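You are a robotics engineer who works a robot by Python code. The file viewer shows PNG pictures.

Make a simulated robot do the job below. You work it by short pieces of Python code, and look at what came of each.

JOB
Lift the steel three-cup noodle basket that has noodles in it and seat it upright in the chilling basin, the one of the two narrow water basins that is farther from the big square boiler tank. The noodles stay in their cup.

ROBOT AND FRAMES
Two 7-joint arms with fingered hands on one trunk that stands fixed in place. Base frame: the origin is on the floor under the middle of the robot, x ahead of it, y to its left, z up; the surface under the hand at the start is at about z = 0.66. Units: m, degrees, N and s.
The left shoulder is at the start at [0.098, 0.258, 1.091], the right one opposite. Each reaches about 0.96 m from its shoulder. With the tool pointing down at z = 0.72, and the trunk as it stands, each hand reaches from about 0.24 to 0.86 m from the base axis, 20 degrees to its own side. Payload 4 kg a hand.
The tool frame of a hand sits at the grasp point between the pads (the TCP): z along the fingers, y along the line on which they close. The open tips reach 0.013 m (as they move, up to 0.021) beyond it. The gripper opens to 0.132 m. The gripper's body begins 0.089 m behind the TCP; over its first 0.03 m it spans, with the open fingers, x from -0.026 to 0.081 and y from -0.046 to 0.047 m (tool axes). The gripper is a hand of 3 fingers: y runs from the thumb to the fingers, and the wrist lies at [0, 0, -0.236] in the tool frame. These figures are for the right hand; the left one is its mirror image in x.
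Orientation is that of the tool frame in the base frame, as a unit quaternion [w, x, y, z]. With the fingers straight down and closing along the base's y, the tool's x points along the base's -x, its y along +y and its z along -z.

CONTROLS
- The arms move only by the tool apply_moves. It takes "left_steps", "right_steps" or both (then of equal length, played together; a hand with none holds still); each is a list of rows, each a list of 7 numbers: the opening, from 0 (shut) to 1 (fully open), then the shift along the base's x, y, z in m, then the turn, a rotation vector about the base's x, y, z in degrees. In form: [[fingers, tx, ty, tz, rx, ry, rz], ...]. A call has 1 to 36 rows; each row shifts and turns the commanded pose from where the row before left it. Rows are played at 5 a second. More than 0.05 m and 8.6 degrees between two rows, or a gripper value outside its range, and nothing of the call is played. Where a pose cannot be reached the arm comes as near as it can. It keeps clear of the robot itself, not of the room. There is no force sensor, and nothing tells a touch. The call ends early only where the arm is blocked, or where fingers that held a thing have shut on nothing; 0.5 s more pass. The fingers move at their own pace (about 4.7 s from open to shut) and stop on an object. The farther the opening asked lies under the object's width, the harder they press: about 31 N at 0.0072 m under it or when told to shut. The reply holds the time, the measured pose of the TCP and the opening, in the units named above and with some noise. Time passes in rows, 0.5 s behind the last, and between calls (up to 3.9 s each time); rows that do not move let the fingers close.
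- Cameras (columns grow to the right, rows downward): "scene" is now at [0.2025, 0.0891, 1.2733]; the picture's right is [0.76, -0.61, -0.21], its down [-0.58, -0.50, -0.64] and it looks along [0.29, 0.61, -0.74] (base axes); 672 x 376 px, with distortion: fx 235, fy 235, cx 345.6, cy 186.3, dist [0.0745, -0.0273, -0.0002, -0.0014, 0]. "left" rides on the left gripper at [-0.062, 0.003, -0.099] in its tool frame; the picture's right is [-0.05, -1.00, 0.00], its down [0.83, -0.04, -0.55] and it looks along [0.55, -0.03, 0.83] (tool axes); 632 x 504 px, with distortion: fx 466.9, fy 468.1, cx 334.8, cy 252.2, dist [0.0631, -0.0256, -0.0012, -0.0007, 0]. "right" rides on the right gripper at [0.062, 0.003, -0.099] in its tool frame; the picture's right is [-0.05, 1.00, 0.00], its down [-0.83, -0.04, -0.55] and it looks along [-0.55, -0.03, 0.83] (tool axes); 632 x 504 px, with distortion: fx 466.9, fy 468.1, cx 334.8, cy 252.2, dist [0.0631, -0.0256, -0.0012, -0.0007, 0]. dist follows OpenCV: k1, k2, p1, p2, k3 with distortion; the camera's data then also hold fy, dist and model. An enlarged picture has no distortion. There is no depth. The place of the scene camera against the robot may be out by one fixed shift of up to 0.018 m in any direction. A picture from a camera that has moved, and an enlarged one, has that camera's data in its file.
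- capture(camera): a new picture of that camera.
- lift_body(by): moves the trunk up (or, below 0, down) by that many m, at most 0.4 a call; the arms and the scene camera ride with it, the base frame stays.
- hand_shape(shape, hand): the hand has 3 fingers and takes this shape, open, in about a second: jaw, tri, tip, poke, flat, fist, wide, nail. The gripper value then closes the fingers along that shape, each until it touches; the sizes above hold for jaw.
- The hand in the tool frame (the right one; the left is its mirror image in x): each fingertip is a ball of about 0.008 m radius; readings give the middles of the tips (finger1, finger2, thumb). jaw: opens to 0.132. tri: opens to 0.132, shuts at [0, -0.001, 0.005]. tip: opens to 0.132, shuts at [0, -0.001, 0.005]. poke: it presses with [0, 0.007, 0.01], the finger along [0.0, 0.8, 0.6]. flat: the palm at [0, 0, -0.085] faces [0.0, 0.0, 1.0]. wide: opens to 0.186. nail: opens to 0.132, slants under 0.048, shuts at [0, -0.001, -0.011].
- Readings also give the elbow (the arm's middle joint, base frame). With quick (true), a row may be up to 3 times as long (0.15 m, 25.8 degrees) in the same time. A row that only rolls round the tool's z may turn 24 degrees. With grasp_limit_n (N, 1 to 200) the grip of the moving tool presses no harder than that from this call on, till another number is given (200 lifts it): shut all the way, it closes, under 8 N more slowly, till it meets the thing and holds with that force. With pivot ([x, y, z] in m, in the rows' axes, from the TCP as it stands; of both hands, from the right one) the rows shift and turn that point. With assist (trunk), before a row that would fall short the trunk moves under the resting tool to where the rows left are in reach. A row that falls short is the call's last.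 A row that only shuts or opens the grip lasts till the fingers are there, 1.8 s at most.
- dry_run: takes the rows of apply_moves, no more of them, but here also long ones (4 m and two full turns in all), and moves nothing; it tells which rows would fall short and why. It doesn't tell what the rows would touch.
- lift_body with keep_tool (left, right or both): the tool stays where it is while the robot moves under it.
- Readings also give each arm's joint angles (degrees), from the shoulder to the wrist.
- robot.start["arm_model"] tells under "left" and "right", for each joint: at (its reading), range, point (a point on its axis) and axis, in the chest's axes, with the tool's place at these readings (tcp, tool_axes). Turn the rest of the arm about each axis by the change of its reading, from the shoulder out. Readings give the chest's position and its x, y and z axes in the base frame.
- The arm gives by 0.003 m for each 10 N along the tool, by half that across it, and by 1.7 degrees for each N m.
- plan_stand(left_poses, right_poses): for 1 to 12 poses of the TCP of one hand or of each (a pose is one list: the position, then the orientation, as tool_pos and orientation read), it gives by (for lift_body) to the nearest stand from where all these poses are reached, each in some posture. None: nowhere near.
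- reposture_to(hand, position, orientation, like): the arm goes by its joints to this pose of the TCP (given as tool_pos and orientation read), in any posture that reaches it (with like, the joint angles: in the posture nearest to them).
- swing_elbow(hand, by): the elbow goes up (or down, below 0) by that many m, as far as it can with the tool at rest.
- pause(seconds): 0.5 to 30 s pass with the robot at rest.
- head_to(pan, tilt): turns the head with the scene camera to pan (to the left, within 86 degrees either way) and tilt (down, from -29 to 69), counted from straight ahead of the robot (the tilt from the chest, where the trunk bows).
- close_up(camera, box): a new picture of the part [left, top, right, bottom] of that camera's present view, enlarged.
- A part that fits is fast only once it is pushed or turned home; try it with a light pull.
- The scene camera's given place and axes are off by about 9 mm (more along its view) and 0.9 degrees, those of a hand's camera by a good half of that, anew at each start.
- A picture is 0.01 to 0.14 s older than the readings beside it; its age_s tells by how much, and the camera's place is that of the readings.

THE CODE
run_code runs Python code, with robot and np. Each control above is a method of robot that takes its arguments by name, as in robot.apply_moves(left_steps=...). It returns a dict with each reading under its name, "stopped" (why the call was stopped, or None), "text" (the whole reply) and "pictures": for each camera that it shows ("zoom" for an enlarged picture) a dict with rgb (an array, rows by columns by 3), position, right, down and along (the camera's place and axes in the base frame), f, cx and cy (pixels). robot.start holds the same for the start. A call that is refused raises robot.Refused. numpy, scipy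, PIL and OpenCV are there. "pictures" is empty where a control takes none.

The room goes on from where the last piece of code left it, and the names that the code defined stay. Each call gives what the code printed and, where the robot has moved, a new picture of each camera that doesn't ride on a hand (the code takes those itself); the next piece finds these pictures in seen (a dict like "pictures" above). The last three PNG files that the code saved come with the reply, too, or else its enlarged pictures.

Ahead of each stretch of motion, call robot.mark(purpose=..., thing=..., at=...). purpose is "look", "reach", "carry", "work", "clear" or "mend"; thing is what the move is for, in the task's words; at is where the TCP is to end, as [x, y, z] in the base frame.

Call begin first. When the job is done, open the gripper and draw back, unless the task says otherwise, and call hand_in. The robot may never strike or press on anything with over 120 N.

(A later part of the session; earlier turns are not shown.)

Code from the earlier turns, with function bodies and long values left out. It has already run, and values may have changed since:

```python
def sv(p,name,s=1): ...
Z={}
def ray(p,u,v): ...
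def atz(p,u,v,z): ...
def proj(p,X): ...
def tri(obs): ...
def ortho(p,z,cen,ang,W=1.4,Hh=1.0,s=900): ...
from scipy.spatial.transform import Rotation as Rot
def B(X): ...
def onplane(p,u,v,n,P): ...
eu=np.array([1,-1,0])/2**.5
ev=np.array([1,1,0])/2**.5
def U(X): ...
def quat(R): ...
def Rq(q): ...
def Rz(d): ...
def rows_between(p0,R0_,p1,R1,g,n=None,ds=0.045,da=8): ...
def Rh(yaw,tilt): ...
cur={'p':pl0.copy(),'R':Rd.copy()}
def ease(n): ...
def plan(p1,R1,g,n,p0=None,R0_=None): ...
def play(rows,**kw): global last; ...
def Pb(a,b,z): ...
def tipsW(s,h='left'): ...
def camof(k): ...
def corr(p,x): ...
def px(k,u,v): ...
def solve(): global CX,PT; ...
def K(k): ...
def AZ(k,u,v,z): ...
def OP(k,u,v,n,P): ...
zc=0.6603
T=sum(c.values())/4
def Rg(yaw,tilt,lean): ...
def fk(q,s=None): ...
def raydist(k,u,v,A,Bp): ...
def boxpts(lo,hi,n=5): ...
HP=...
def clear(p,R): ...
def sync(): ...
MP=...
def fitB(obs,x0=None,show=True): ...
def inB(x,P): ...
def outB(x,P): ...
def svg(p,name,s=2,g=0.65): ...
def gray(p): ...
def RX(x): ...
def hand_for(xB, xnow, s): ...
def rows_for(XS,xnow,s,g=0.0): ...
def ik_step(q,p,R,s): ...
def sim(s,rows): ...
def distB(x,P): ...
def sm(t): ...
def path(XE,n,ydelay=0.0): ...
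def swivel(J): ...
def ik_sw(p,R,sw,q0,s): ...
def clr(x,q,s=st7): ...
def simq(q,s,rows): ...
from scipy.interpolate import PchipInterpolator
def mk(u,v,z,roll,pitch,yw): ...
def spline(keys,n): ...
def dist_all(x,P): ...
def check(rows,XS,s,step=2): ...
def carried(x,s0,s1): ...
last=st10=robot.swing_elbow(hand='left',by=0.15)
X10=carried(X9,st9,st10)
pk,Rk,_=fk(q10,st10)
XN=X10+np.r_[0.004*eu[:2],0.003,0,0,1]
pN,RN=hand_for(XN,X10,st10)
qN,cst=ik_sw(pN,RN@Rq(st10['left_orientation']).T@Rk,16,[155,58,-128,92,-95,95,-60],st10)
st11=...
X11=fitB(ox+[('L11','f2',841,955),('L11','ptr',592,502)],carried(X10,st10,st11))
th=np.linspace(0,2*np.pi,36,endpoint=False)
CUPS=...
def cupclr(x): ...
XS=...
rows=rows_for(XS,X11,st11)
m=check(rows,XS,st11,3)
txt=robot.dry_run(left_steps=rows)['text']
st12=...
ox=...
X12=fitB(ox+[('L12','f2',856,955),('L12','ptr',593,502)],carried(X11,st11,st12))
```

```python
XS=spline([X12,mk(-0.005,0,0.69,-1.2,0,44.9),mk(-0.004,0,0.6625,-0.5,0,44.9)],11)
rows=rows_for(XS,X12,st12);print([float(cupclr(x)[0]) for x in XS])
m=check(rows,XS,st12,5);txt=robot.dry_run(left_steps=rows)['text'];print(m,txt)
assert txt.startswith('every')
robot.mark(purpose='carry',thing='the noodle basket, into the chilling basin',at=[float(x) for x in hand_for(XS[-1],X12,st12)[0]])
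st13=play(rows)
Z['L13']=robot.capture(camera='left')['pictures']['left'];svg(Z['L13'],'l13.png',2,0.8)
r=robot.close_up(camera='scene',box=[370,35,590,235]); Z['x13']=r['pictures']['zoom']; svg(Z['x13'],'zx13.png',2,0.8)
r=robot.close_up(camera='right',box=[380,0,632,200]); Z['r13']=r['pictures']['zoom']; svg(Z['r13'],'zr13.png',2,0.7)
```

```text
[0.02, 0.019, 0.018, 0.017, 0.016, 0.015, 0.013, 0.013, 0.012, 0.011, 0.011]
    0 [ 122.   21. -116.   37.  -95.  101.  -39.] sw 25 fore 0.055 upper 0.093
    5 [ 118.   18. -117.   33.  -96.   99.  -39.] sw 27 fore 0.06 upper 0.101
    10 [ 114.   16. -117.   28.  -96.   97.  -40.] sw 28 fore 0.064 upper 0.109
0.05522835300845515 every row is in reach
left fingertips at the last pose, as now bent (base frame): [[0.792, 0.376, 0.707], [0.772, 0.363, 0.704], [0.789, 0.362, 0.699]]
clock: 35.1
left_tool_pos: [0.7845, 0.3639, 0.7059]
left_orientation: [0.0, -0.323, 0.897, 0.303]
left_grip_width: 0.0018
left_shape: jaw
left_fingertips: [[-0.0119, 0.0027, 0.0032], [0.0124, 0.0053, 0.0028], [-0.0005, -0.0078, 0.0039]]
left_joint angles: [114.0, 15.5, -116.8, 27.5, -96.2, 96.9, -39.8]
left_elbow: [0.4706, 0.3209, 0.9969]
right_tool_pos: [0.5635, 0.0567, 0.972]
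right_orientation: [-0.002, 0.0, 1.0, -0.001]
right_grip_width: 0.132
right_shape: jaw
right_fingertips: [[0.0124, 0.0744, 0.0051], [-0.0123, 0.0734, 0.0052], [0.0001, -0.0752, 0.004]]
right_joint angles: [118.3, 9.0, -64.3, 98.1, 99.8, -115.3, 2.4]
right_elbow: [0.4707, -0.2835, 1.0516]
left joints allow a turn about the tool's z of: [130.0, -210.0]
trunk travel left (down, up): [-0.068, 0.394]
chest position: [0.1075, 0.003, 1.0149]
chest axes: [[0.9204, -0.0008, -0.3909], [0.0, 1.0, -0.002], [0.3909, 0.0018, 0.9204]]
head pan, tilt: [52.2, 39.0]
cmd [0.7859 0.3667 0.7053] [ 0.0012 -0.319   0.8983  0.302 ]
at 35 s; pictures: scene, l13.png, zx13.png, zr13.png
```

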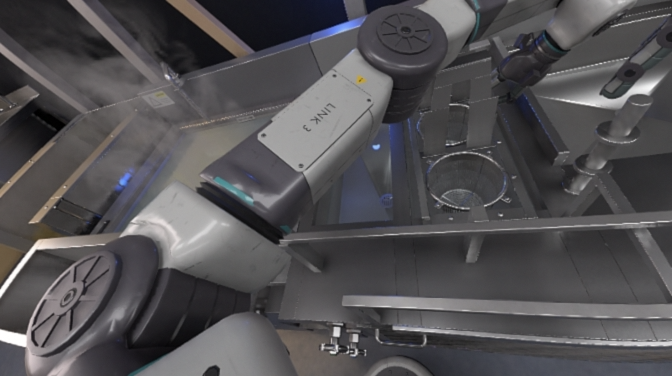

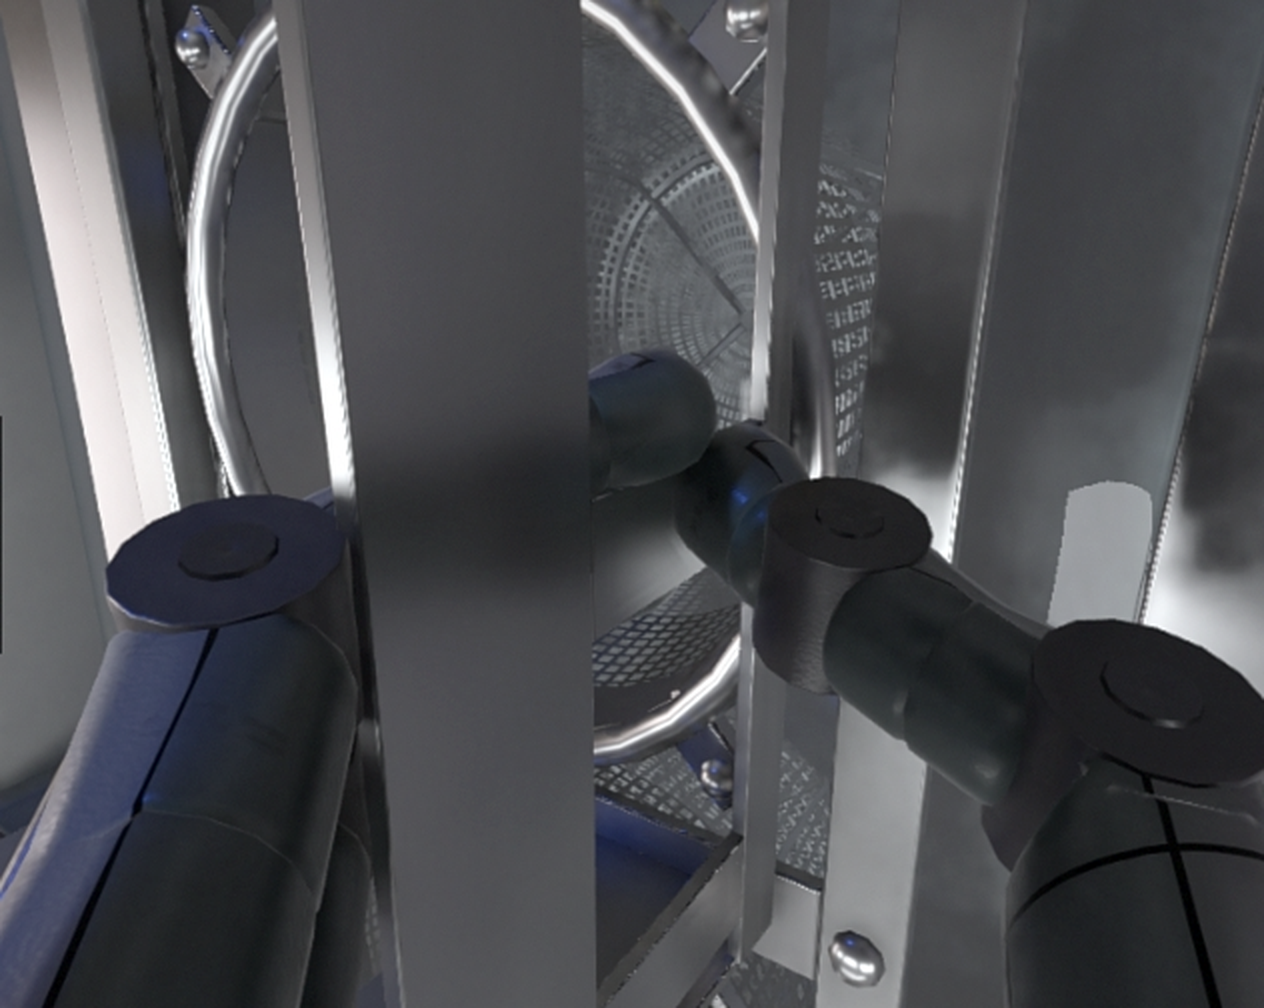

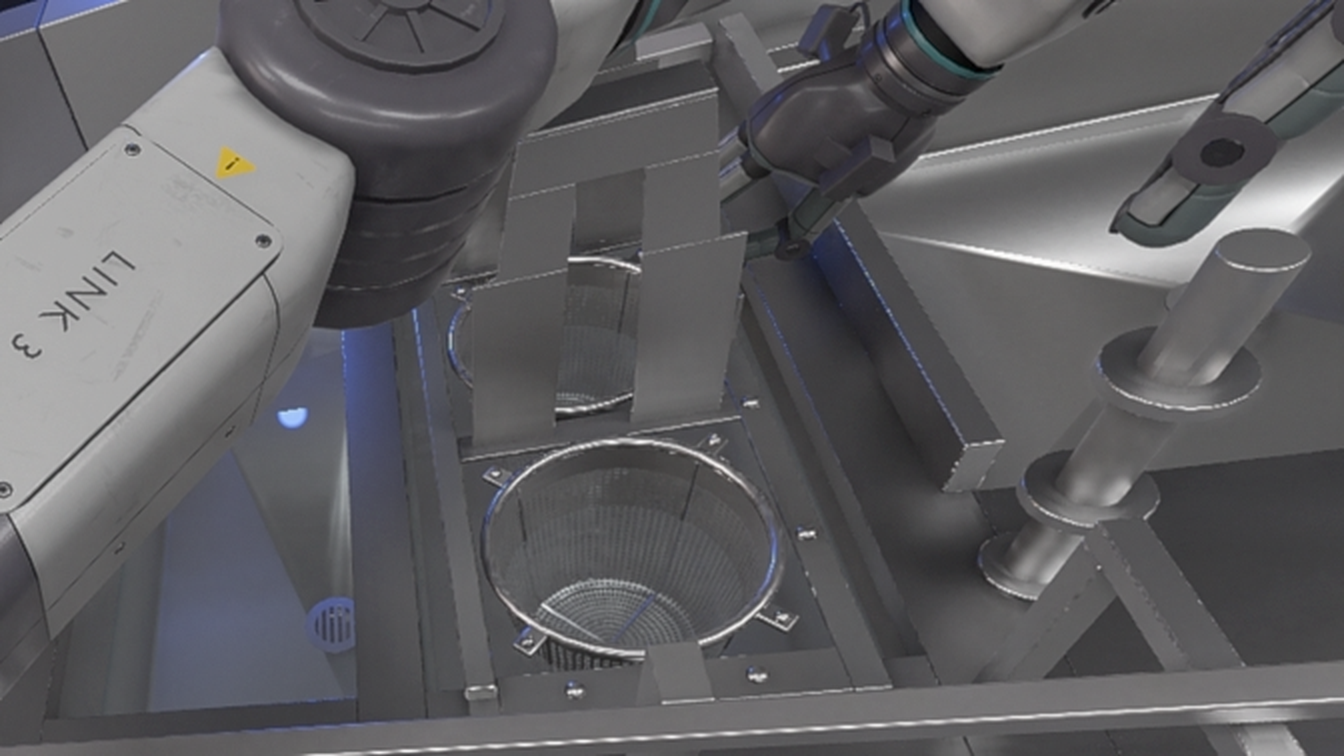

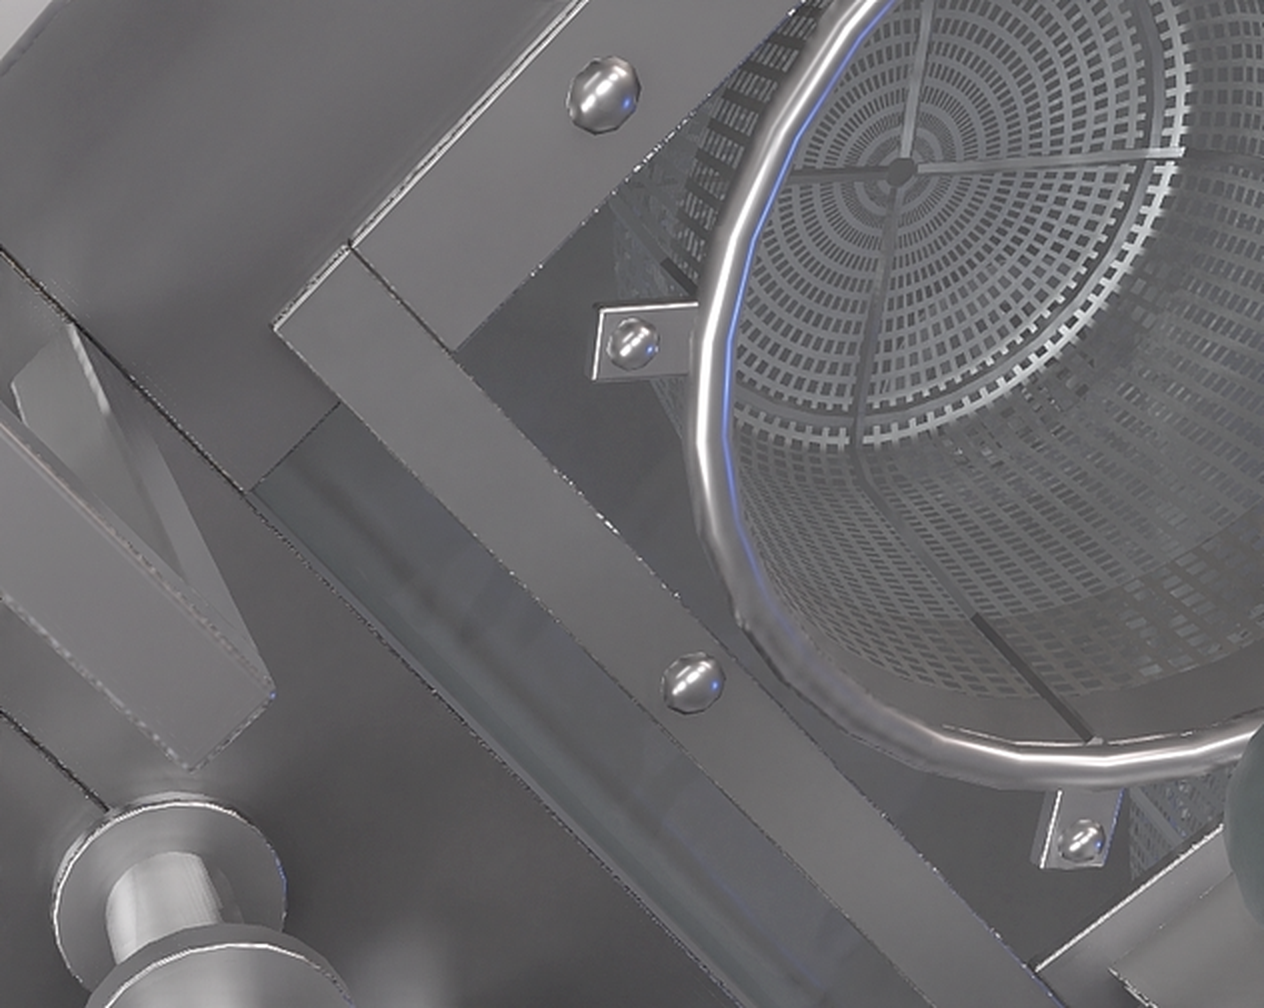

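```python
ox=[('x13',*o) for o in [('FL',891,687),('elf',757,676),('elb',575,690),('f1',806,535),('f2',751,403),('step',746,232),('t1',779,617),('t2',714,440)]]
orr=[('r13',*o) for o in [('FL',274,328),('elf',604,95),('f1',693,683),('t1',633,343),('t2',1081,839)]]
X13=fitB(ox+orr+[('L13','f2',857,958),('L13','ptr',593,502)],carried(X12,st12,st13));print(U(X13[:3]))
print([U(outB(X13,MP[n])) for n in('FL','BL','FR','BR')])
p13=np.array(st13['left_tool_pos']);R13=Rq(st13['left_orientation'])
RE=Rg(25,15,20);rvE=Rot.from_matrix(RE@R13.T).as_rotvec(degrees=True)
keys=np.array([np.r_[p13,0],np.r_[p13+[0,0,0.05],0],np.r_[p13+[0,0,0.10],0.03],np.r_[p13+[-0.005,-0.005,0.20],0.25],np.r_[0.72,0.38,0.99,0.6],np.r_[0.56,0.43,1.04,1.0]])
dd=np.r_[0,np.cumsum(np.linalg.norm(np.diff(keys[:,:3],axis=0),axis=1))];n=19
Y=PchipInterpolator(dd/dd[-1],keys)(sm(np.arange(0,n+1)/n))
H=[(y[:3],Rot.from_rotvec(rvE*y[3],degrees=True).as_matrix()@R13) for y in Y]
out_rows=sum([rows_between(*H[i],*H[i+1],0.38,n=1) for i in range(n)],[]);print(np.abs(out_rows).max(0))
FP=np.concatenate([np.linspace(A_,B_,6) for x_ in(-.012,.012) for A_,B_ in(([x_,.033,.005],[x_,.043,-.018]),([x_,.043,-.018],[x_,.048,-.049]),([x_,.048,-.049],[x_,.025,-.094]))]+[np.linspace(A_,B_,6) for A_,B_ in(([0,-.034,.004],[0,-.038,-.02]),([0,-.038,-.02],[0,-.042,-.05]),([0,-.042,-.05],[0,-.028,-.094]))])
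qs=simq(st13['left_joint angles'],st13,out_rows);o=p13-fk(st13['left_joint angles'],st13)[0]
for (p,R),q in zip(H[1:],qs):
    J=fk(q,st13)[2]+o
    print(p,np.round(q),'fingers',round(dist_all(X13,FP@R.T+p)-0.01,3),'hand',round(dist_all(X13,HP@R.T+p),3),'fore',round(dist_all(X13,np.linspace(J[4],J[5],30)),3))
print(robot.dry_run(left_steps=out_rows)['text'])
```

```text
pose [ 0.7308  0.4175  0.6646 -0.683  -1.1471 45.7079] res mm [1.4 0.3 1.  2.2 2.2 0.6 1.8 1.5 2.  1.1 1.6 2.4 1.3 3.5 2. ]
[-0.0024  0.001   0.6646]
[array([ 0.1029, -0.2957,  0.6599]), array([-0.1003, -0.2982,  0.6575]), array([0.0955, 0.3001, 0.6718]), array([-0.1076,  0.2976,  0.6694])]
[0.38   0.0278 0.0099 0.0361 1.4857 2.2271 2.1563]
[0.7845 0.3639 0.7098] [ 114.   16. -117.   28.  -96.   97.  -40.] fingers -0.003 hand 0.034 fore 0.067
[0.7845 0.3639 0.7207] [ 115.   16. -117.   29.  -96.   98.  -40.] fingers 0.008 hand 0.035 fore 0.075
[0.7845 0.3639 0.738 ] [ 117.   17. -117.   30.  -96.   99.  -40.] fingers 0.012 hand 0.043 fore 0.088
[0.7845 0.3639 0.7608] [ 119.   17. -117.   31.  -96.  101.  -41.] fingers 0.016 hand 0.045 fore 0.106
[0.7845 0.3639 0.7882] [ 122.   18. -116.   32.  -96.  103.  -41.] fingers 0.019 hand 0.037 fore 0.128
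[0.7844 0.3637 0.8195] [ 125.   19. -116.   34.  -96.  104.  -42.] fingers 0.037 hand 0.043 fore 0.154
[0.7833 0.3616 0.8546] [ 128.   20. -116.   37.  -95.  106.  -43.] fingers 0.041 hand 0.068 fore 0.184
[0.7809 0.3593 0.8907] [ 132.   22. -115.   40.  -95.  107.  -43.] fingers 0.045 hand 0.095 fore 0.216
[0.7744 0.3603 0.9251] [ 136.   25. -114.   44.  -95.  107.  -43.] fingers 0.06 hand 0.12 fore 0.247
[0.7534 0.368  0.9592] [ 141.   31. -113.   54.  -94.  108.  -42.] fingers 0.07 hand 0.142 fore 0.279
[0.7262 0.3779 0.9857] [ 146.   37. -112.   63.  -94.  108.  -41.] fingers 0.081 hand 0.157 fore 0.303
[0.7002 0.3866 1.0018] [ 149.   43. -111.   71.  -94.  109.  -40.] fingers 0.093 hand 0.171 fore 0.318
[0.6727 0.3954 1.0155] [ 153.   48. -110.   78.  -94.  110.  -40.] fingers 0.106 hand 0.187 fore 0.333
[0.645  0.4042 1.0262] [ 156.   53. -110.   84.  -94.  111.  -39.] fingers 0.118 hand 0.201 fore 0.347
[0.6186 0.4123 1.0335] [ 158.   58. -109.   89.  -93.  112.  -39.] fingers 0.126 hand 0.212 fore 0.359
[0.5952 0.4194 1.0377] [ 160.   62. -109.   94.  -93.  114.  -39.] fingers 0.132 hand 0.22 fore 0.369
[0.5766 0.425  1.0395] [ 162.   65. -108.   97.  -93.  115.  -39.] fingers 0.138 hand 0.226 fore 0.376
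[0.5643 0.4287 1.04  ] [ 163.   67. -108.   99.  -93.  116.  -40.] fingers 0.142 hand 0.231 fore 0.381
[0.56 0.43 1.04] [ 163.   68. -108.  100.  -93.  116.  -40.] fingers 0.144 hand 0.232 fore 0.382
every row is in reach
left fingertips at the last pose, as now bent (base frame): [[0.57, 0.44, 1.042], [0.549, 0.432, 1.034], [0.565, 0.426, 1.035]]
at 35 s; pictures: scene
```

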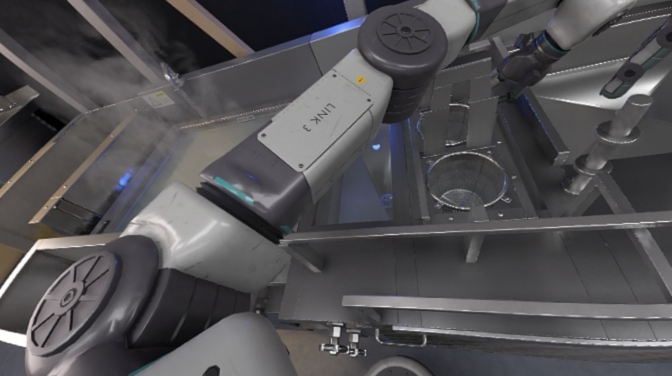

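```python
X13b=fitB(ox+[('L13','f2',857,958),('L13','ptr',593,502)],X13);zs=[outB(X13b,MP[n])[2] for n in('FL','BL','FR','BR')];print(zs)
assert X13b[2]<0.668
robot.mark(purpose='clear',thing='the noodle basket',at=[0.56,0.43,1.04])
st14=play([[0.32,0,0,0,0,0,0]])
Z['L14']=robot.capture(camera='left')['pictures']['left'];svg(Z['L14'],'l14.png',2,0.8)
r=robot.close_up(camera='scene',box=[370,35,590,235]); Z['x14']=r['pictures']['zoom']; svg(Z['x14'],'zx14.png',2,0.8)
```

```text
pose [ 0.7282  0.416   0.664  -0.3466  0.0926 45.431 ] res mm [0.6 0.4 1.2 1.2 0.4 0.7 1.9 1.4 1.6 0.5]
[np.float64(0.6651161302630615), np.float64(0.6638868405386112), np.float64(0.6641524231139345), np.float64(0.6629231333894843)]
clock: 37.1
left_tool_pos: [0.7849, 0.3646, 0.7053]
left_orientation: [-0.001, -0.32, 0.897, 0.304]
left_grip_width: 0.0422
left_shape: jaw
left_fingertips: [[-0.0126, 0.0299, 0.0046], [0.012, 0.0283, 0.0046], [0.0001, -0.0304, 0.004]]
left_joint angles: [113.5, 15.0, -116.8, 26.4, -96.3, 96.8, -40.6]
left_elbow: [0.4705, 0.3187, 0.9946]
right_tool_pos: [0.5648, 0.0564, 0.9728]
right_orientation: [-0.001, 0.0, 1.0, -0.001]
right_grip_width: 0.132
right_shape: jaw
right_fingertips: [[0.0124, 0.0744, 0.0051], [-0.0123, 0.0734, 0.0052], [0.0001, -0.0752, 0.004]]
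right_joint angles: [118.2, 8.9, -64.5, 97.8, 99.7, -115.3, 2.2]
right_elbow: [0.4707, -0.2835, 1.0516]
left joints allow a turn about the tool's z of: [130.0, -210.0]
trunk travel left (down, up): [-0.068, 0.394]
chest position: [0.1058, 0.0011, 1.0157]
chest axes: [[0.9211, -0.0003, -0.3893], [0.0, 1.0, -0.0007], [0.3893, 0.0007, 0.9211]]
head pan, tilt: [52.2, 39.0]
cmd [0.7859 0.3667 0.7053] [ 0.0012 -0.319   0.8983  0.302 ]
at 37 s; pictures: scene, l14.png, zx14.png
```

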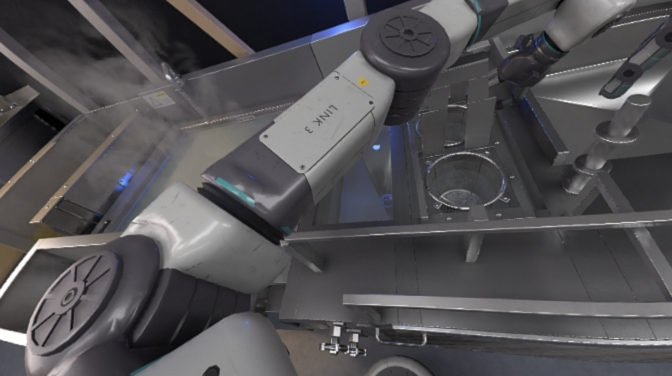

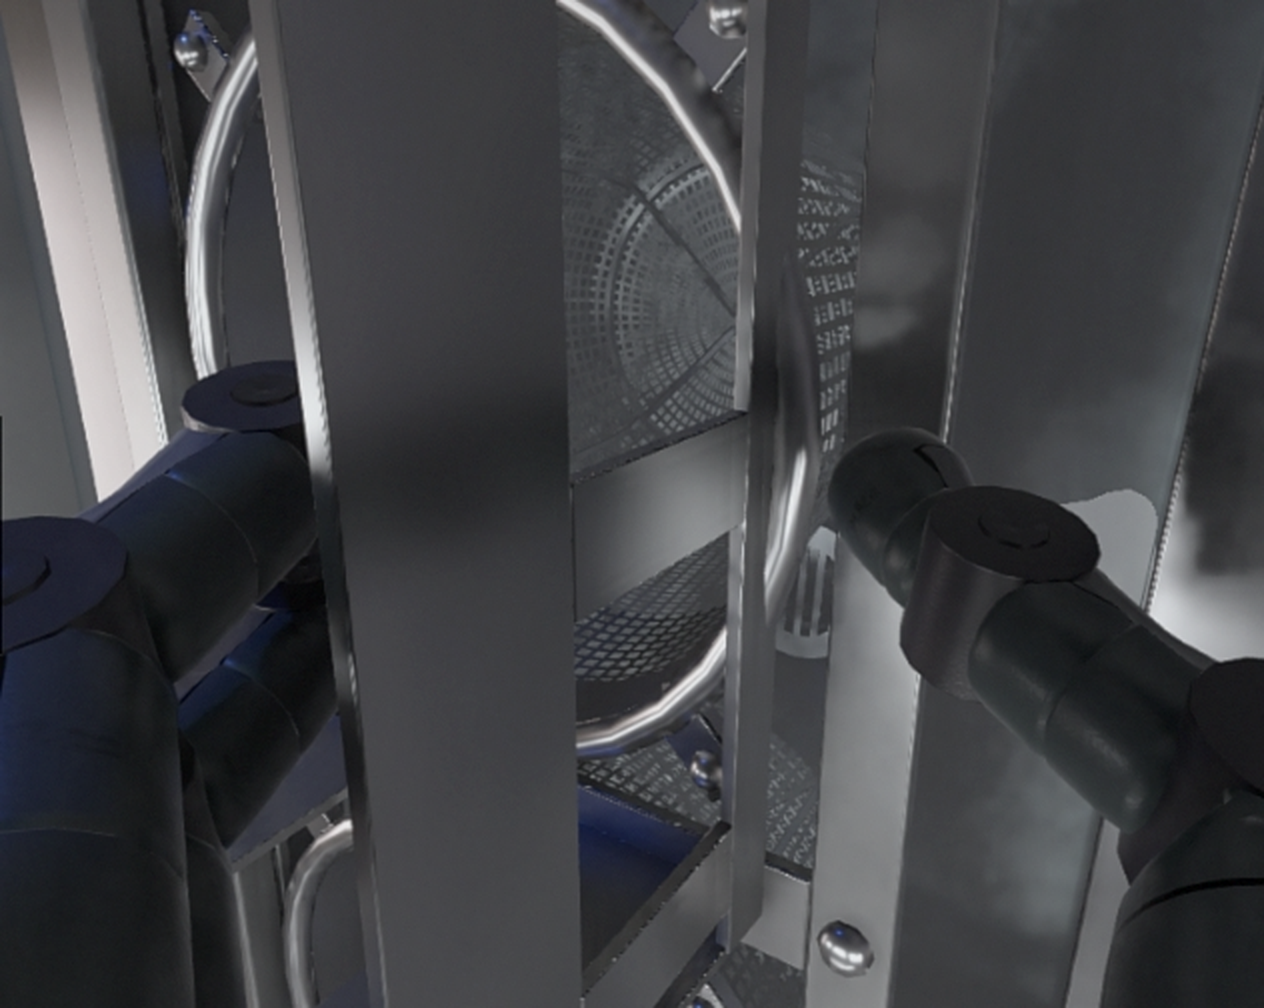

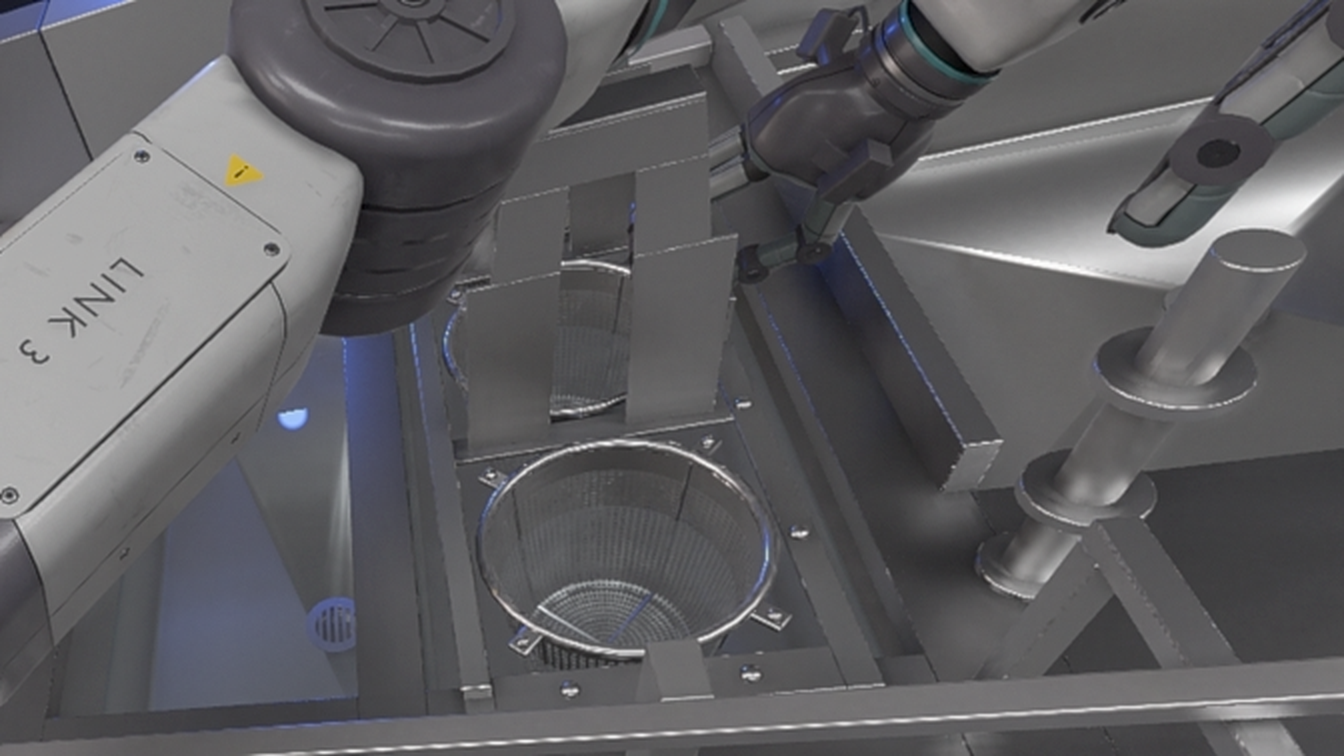

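```python
ox=[('x14',*o) for o in [('FL',885,685),('elf',751,674),('elb',570,689),('f1',799,532),('f2',742,404),('step',738,235),('t1',774,614),('t2',708,442)]]
X14=fitB(ox+[('L14','f2',845,948),('L14','ptr',573,484),('L14','pbr',747,413)],X13b)
print(inB(X14,tipsW(st14)))
cl=[round(float(distB(X14,FP@R.T+p)-0.01),3) for p,R in H];print(cl);assert min(cl)>0.004
for i,r_ in enumerate(out_rows):
    if i>=8:r_[0]=1.0
st15=play(out_rows)
r=robot.close_up(camera='scene',box=[385,35,565,235]); Z['x15']=r['pictures']['zoom']; svg(Z['x15'],'zx15.png',2,0.8)
r=robot.close_up(camera='scene',box=[400,50,510,150]); Z['x15b']=r['pictures']['zoom']; svg(Z['x15b'],'zx15b.png',2,0.7)
Z['L15']=robot.capture(camera='left')['pictures']['left'];svg(Z['L15'],'l15.png',1.5,0.8)
```

```text
pose [ 0.726   0.4191  0.6619 -0.1908  0.5357 45.7816] res mm [1.2 0.1 0.5 0.4 1.5 1.1 2.3 0.7 1.6 0.6 0.2]
[[ 0.0159 -0.0551  0.0583]
 [-0.0079 -0.0523  0.0525]
 [ 0.0016 -0.1036  0.0231]]
[0.002, 0.003, 0.006, 0.009, 0.02, 0.024, 0.034, 0.037, 0.043, 0.058, 0.07, 0.08, 0.093, 0.107, 0.118, 0.126, 0.132, 0.137, 0.142, 0.143]
Traceback (most recent call last):
  File "code47", line 5, in <module>
    cl=[round(float(distB(X14,FP@R.T+p)-0.01),3) for p,R in H];print(cl);assert min(cl)>0.004
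                                                                                ^^^^^^^^^^^^^
AssertionError
at 37 s; pictures: none, as the robot has not moved
```

```python
p14=np.array(st14['left_tool_pos']);R14=Rq(st14['left_orientation'])
keys=np.array([np.r_[p14,0],np.r_[p14+[0,0,0.012]-0.005*eu,0],np.r_[p14+[0,0,0.05]-0.007*eu,0],np.r_[p14+[0,0,0.10]-0.007*eu,0.03],np.r_[p14+[-0.008,0,0.20],0.25],np.r_[0.72,0.38,0.99,0.6],np.r_[0.56,0.43,1.04,1.0]])
dd=np.r_[0,np.cumsum(np.linalg.norm(np.diff(keys[:,:3],axis=0),axis=1))];n=19
Y=PchipInterpolator(dd/dd[-1],keys)(sm(np.arange(0,n+1)/n))
H=[(y[:3],Rot.from_rotvec(rvE*y[3],degrees=True).as_matrix()@R14) for y in Y]
out_rows=sum([rows_between(*H[i],*H[i+1],0.38 if i<8 else 1.0,n=1) for i in range(n)],[])
cl=[round(float(distB(X14,FP@R.T+p)-0.01),3) for p,R in H];ch=[round(float(distB(X14,HP@R.T+p)),3) for p,R in H];print(cl,ch)
txt=robot.dry_run(left_steps=out_rows)['text'];print(txt)
assert min(cl[2:])>0.005 and min(ch)>0.015 and txt.startswith('every')
st15=play(out_rows)
r=robot.close_up(camera='scene',box=[385,35,565,235]); Z['x15']=r['pictures']['zoom']; svg(Z['x15'],'zx15.png',2,0.8)
r=robot.close_up(camera='scene',box=[400,50,510,150]); Z['x15b']=r['pictures']['zoom']; svg(Z['x15b'],'zx15b.png',2,0.7)
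Z['L15']=robot.capture(camera='left')['pictures']['left'];svg(Z['L15'],'l15.png',1.5,0.8)
```

```text
[0.001, 0.005, 0.011, 0.013, 0.013, 0.016, 0.033, 0.038, 0.045, 0.059, 0.069, 0.08, 0.093, 0.107, 0.118, 0.126, 0.131, 0.137, 0.141, 0.143] [0.036, 0.035, 0.033, 0.04, 0.041, 0.031, 0.038, 0.064, 0.092, 0.119, 0.142, 0.158, 0.172, 0.188, 0.202, 0.213, 0.221, 0.227, 0.231, 0.232]
every row is in reach
left fingertips at the last pose, as now bent (base frame): [[0.557, 0.462, 1.047], [0.537, 0.452, 1.039], [0.576, 0.407, 1.029]]
clock: 42.0
left_tool_pos: [0.5613, 0.4308, 1.0403]
left_orientation: [0.142, -0.233, 0.948, 0.165]
left_grip_width: 0.1317
left_shape: jaw
left_fingertips: [[-0.0119, 0.0738, 0.0048], [0.0114, 0.0738, 0.0057], [-0.0001, -0.0753, 0.0047]]
left_joint angles: [164.6, 67.5, -109.5, 100.2, -93.1, 115.4, -39.5]
left_elbow: [0.2432, 0.5612, 1.1188]
right_tool_pos: [0.5625, 0.0564, 0.9719]
right_orientation: [-0.001, 0.0, 1.0, -0.001]
right_grip_width: 0.132
right_shape: jaw
right_fingertips: [[0.0124, 0.0744, 0.0051], [-0.0123, 0.0734, 0.0052], [0.0001, -0.0752, 0.004]]
right_joint angles: [118.4, 9.0, -64.3, 97.7, 99.8, -115.4, 2.1]
right_elbow: [0.4716, -0.281, 1.0471]
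left joints allow a turn about the tool's z of: [130.0, -210.0]
trunk travel left (down, up): [-0.068, 0.394]
chest position: [0.1044, 0.0013, 1.0145]
chest axes: [[0.9209, -0.0007, -0.3899], [0.0, 1.0, -0.0018], [0.3899, 0.0017, 0.9209]]
head pan, tilt: [52.2, 39.0]
cmd [0.561  0.4321 1.04  ] [ 0.1419 -0.2294  0.9492  0.1621]
at 42 s; pictures: scene, zx15.png, zx15b.png, l15.png
```

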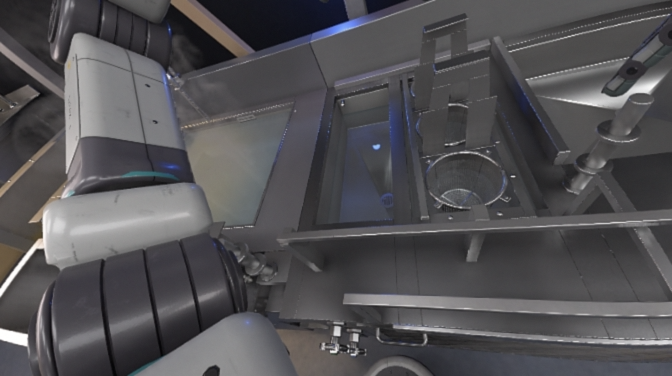

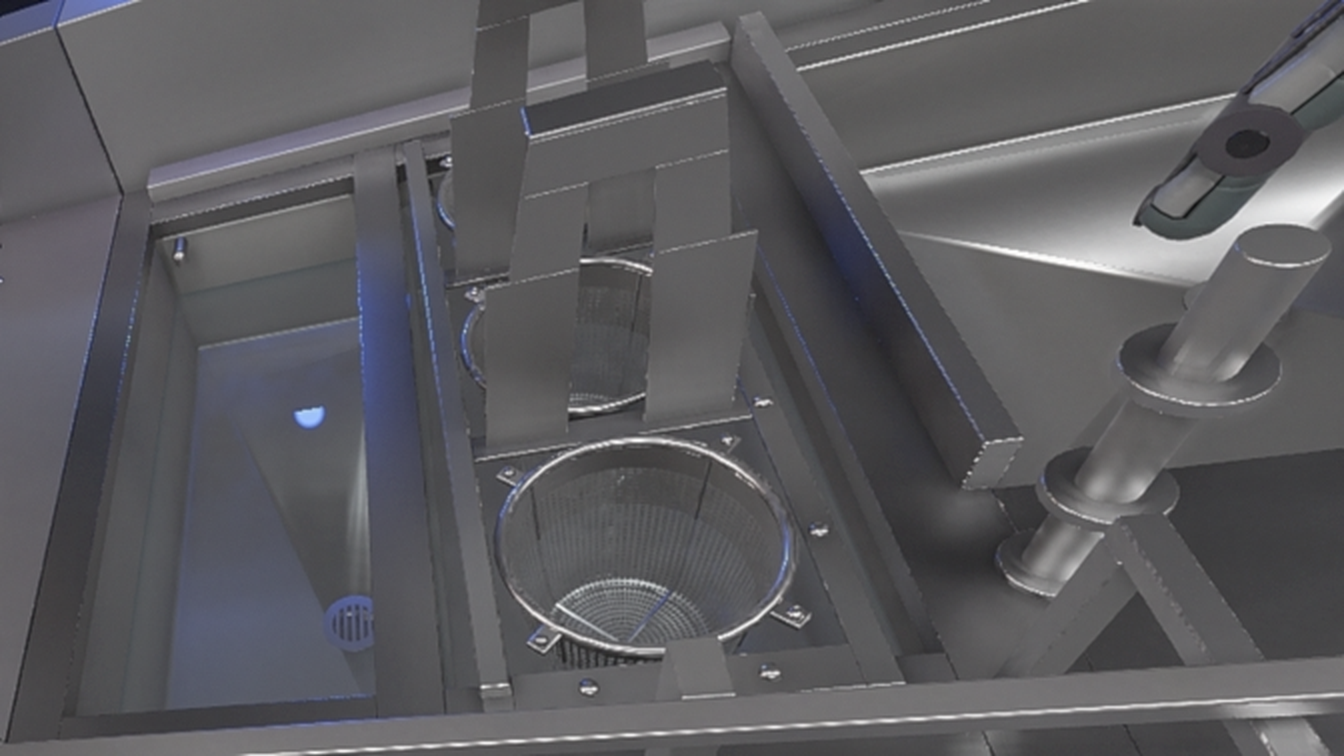

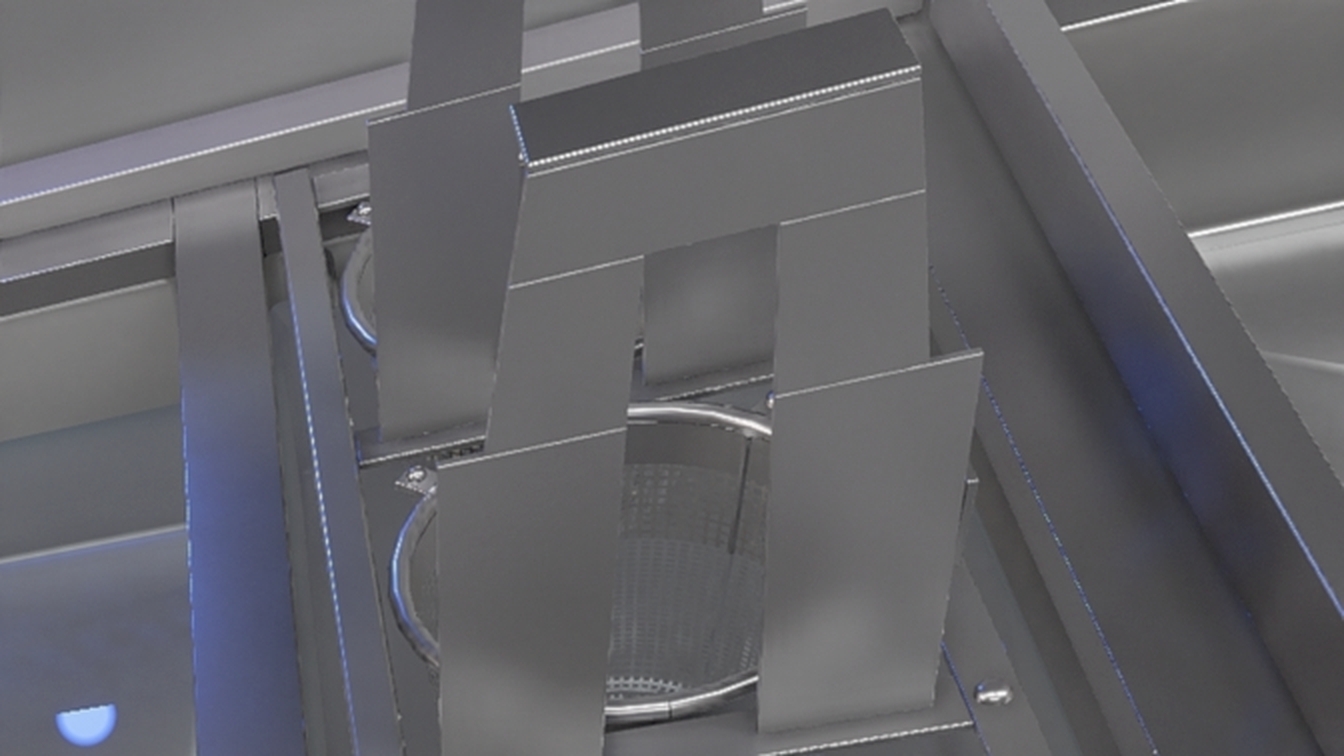

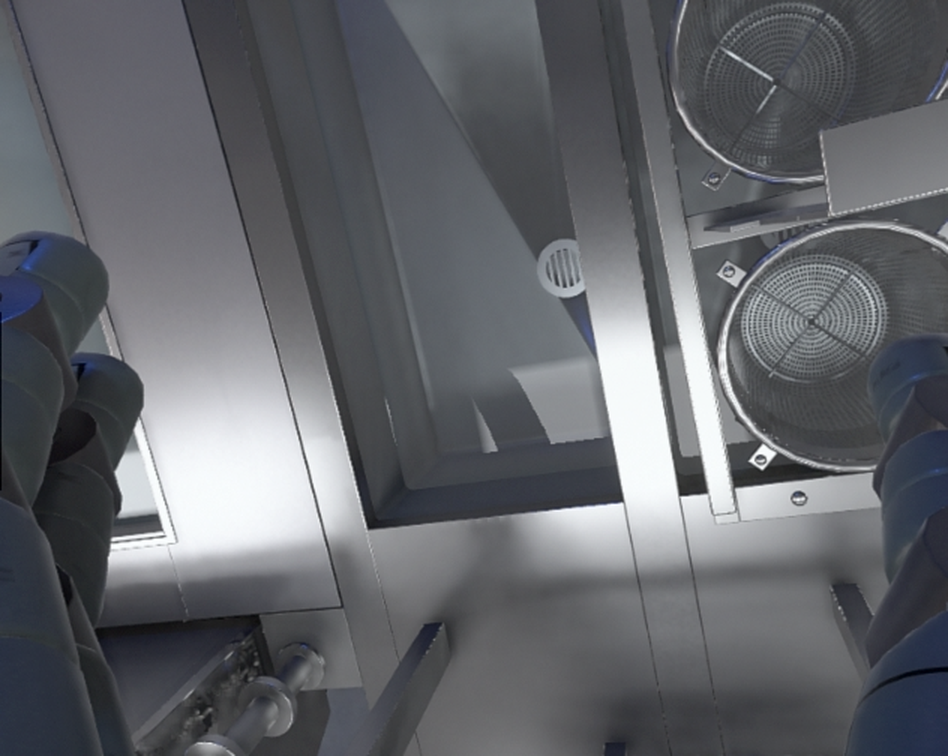

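```python
ox=[('x15',*o) for o in [('FL',905,682),('elf',769,672),('elb',589,687),('f1',818,529),('f2',763,402),('step',757,231),('t1',794,612),('t2',727,441)]]
X15=fitB(ox+[('L15','elb',798*2/1.5,498*2/1.5)],X14);print(U(X15[:3]),[U(outB(X15,MP[n])) for n in('FL','BL','FR','BR')])
Z['S15']=seen['scene'];uv=proj(K('S15'),outB(X15,[[.189,0,-.14],[.189,0,-.06]]));print(uv)
u,v=uv[0]
r=robot.close_up(camera='scene',box=[int(u-35),int(v-25),int(u+35),int(v+20)]); Z['x16']=r['pictures']['zoom']
im=np.asarray(Z['x16']['rgb']).astype(float);g_=im.mean(2,keepdims=True);sv({'rgb':np.clip((g_+(im-g_)*2)*1.8,0,255)},'zx16.png',2)
print(proj(K('x16'),outB(X15,[[.189,0,-.14],[.189,0,-.06]]))*2)
```

```text
pose [ 0.7259  0.4199  0.6603 -0.0155  0.7729 46.0127] res mm [1.1 1.2 0.2 0.6 0.6 0.7 1.9 0.3 1.6]
[-0.0075 -0.0008  0.6603] [array([ 0.0993, -0.2969,  0.6644]), array([-0.1038, -0.3005,  0.6643]), array([0.0888, 0.2989, 0.6563]), array([-0.1144,  0.2953,  0.6563])]
[[437.1991 121.1807]
 [437.128  102.6495]]
[[680.057  421.4306]
 [674.7902 116.741 ]]
at 42 s; pictures: zx16.png
```

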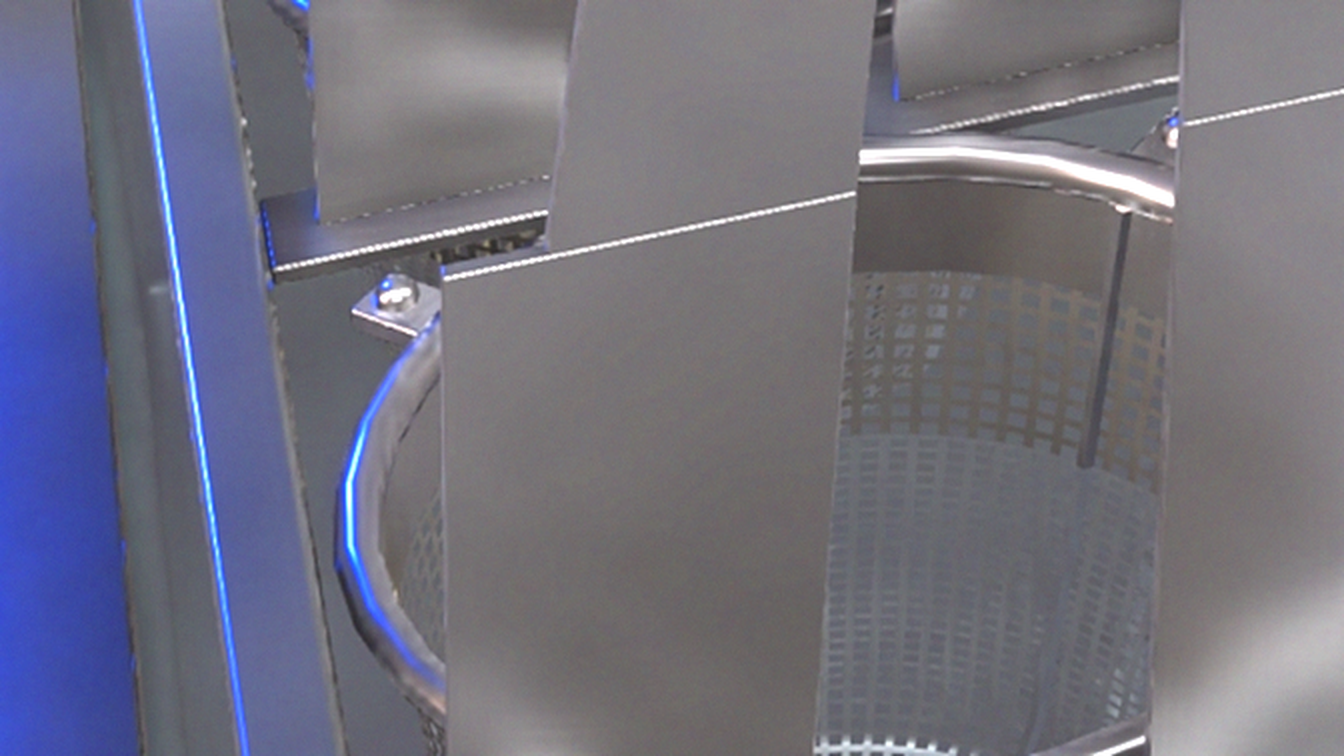

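```python
o,d=ray(Z['x16'],245,122);u,v=proj(Z['S15'],o+d)[0]
r=robot.close_up(camera='scene',box=[int(u-16),int(v-9),int(u+16),int(v+9)]); Z['x17']=r['pictures']['zoom']
im=np.asarray(Z['x17']['rgb']).astype(float);g_=im.mean(2,keepdims=True);sv({'rgb':np.clip((g_+(im-g_)*1.6)*2,0,255)},'zx17.png',1.5)
print('patch on far cup',inB(X15,OP('x16',490,245,ev,outB(X15,[.15,0,0]))))
print('far corner at rim height',U(AZ('x15b',258,178,0.6635)))
r=robot.close_up(camera='scene',box=[385,65,430,92]); Z['x18']=r['pictures']['zoom'];svg(Z['x18'],'zx18.png',1.5,0.7)
```

```text
patch on far cup [ 0.1514  0.0411 -0.053 ]
far corner at rim height [-0.1237  0.307   0.6635]
at 42 s; pictures: zx17.png, zx18.png
```

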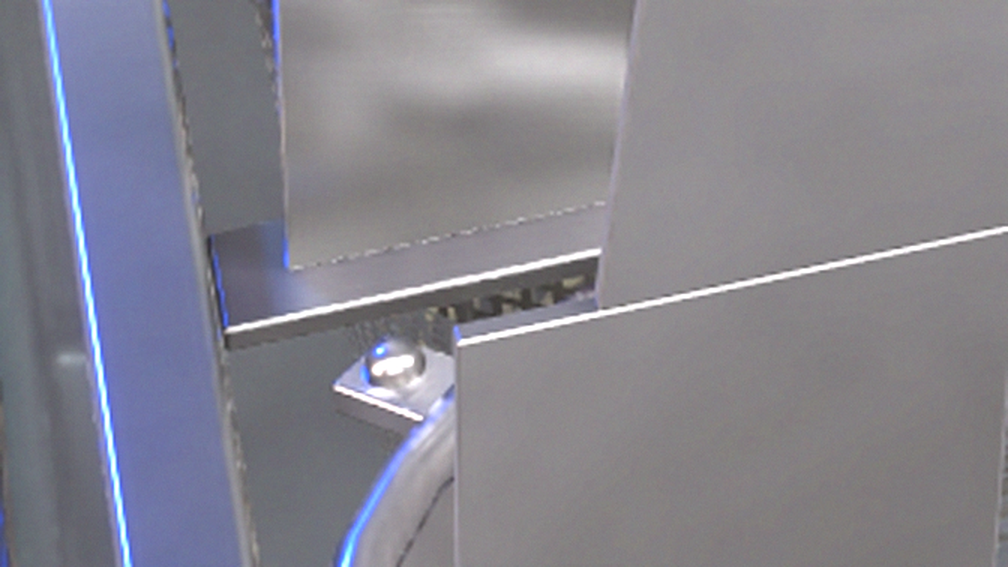

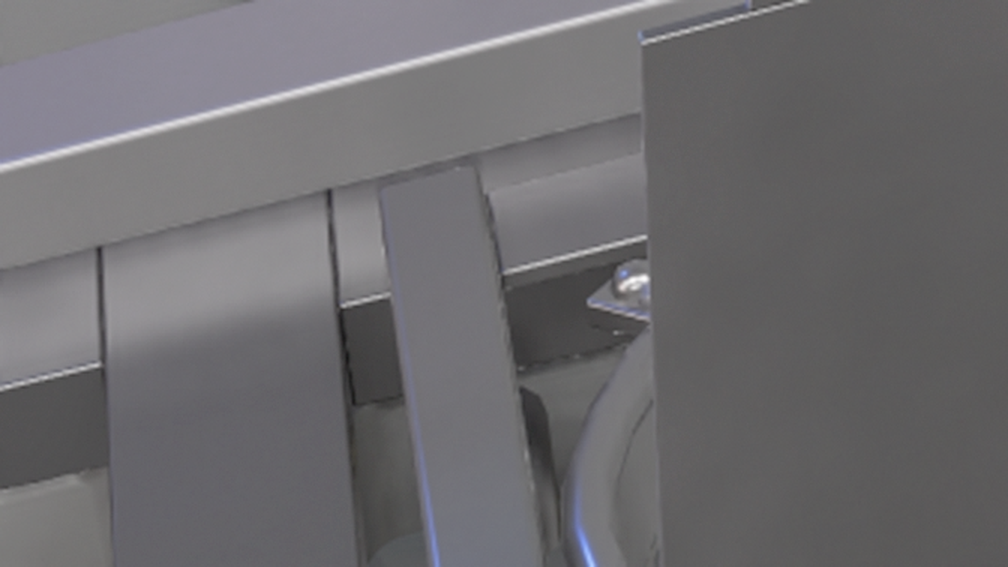

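Request:
hand_in()

```text
Handed in.
```

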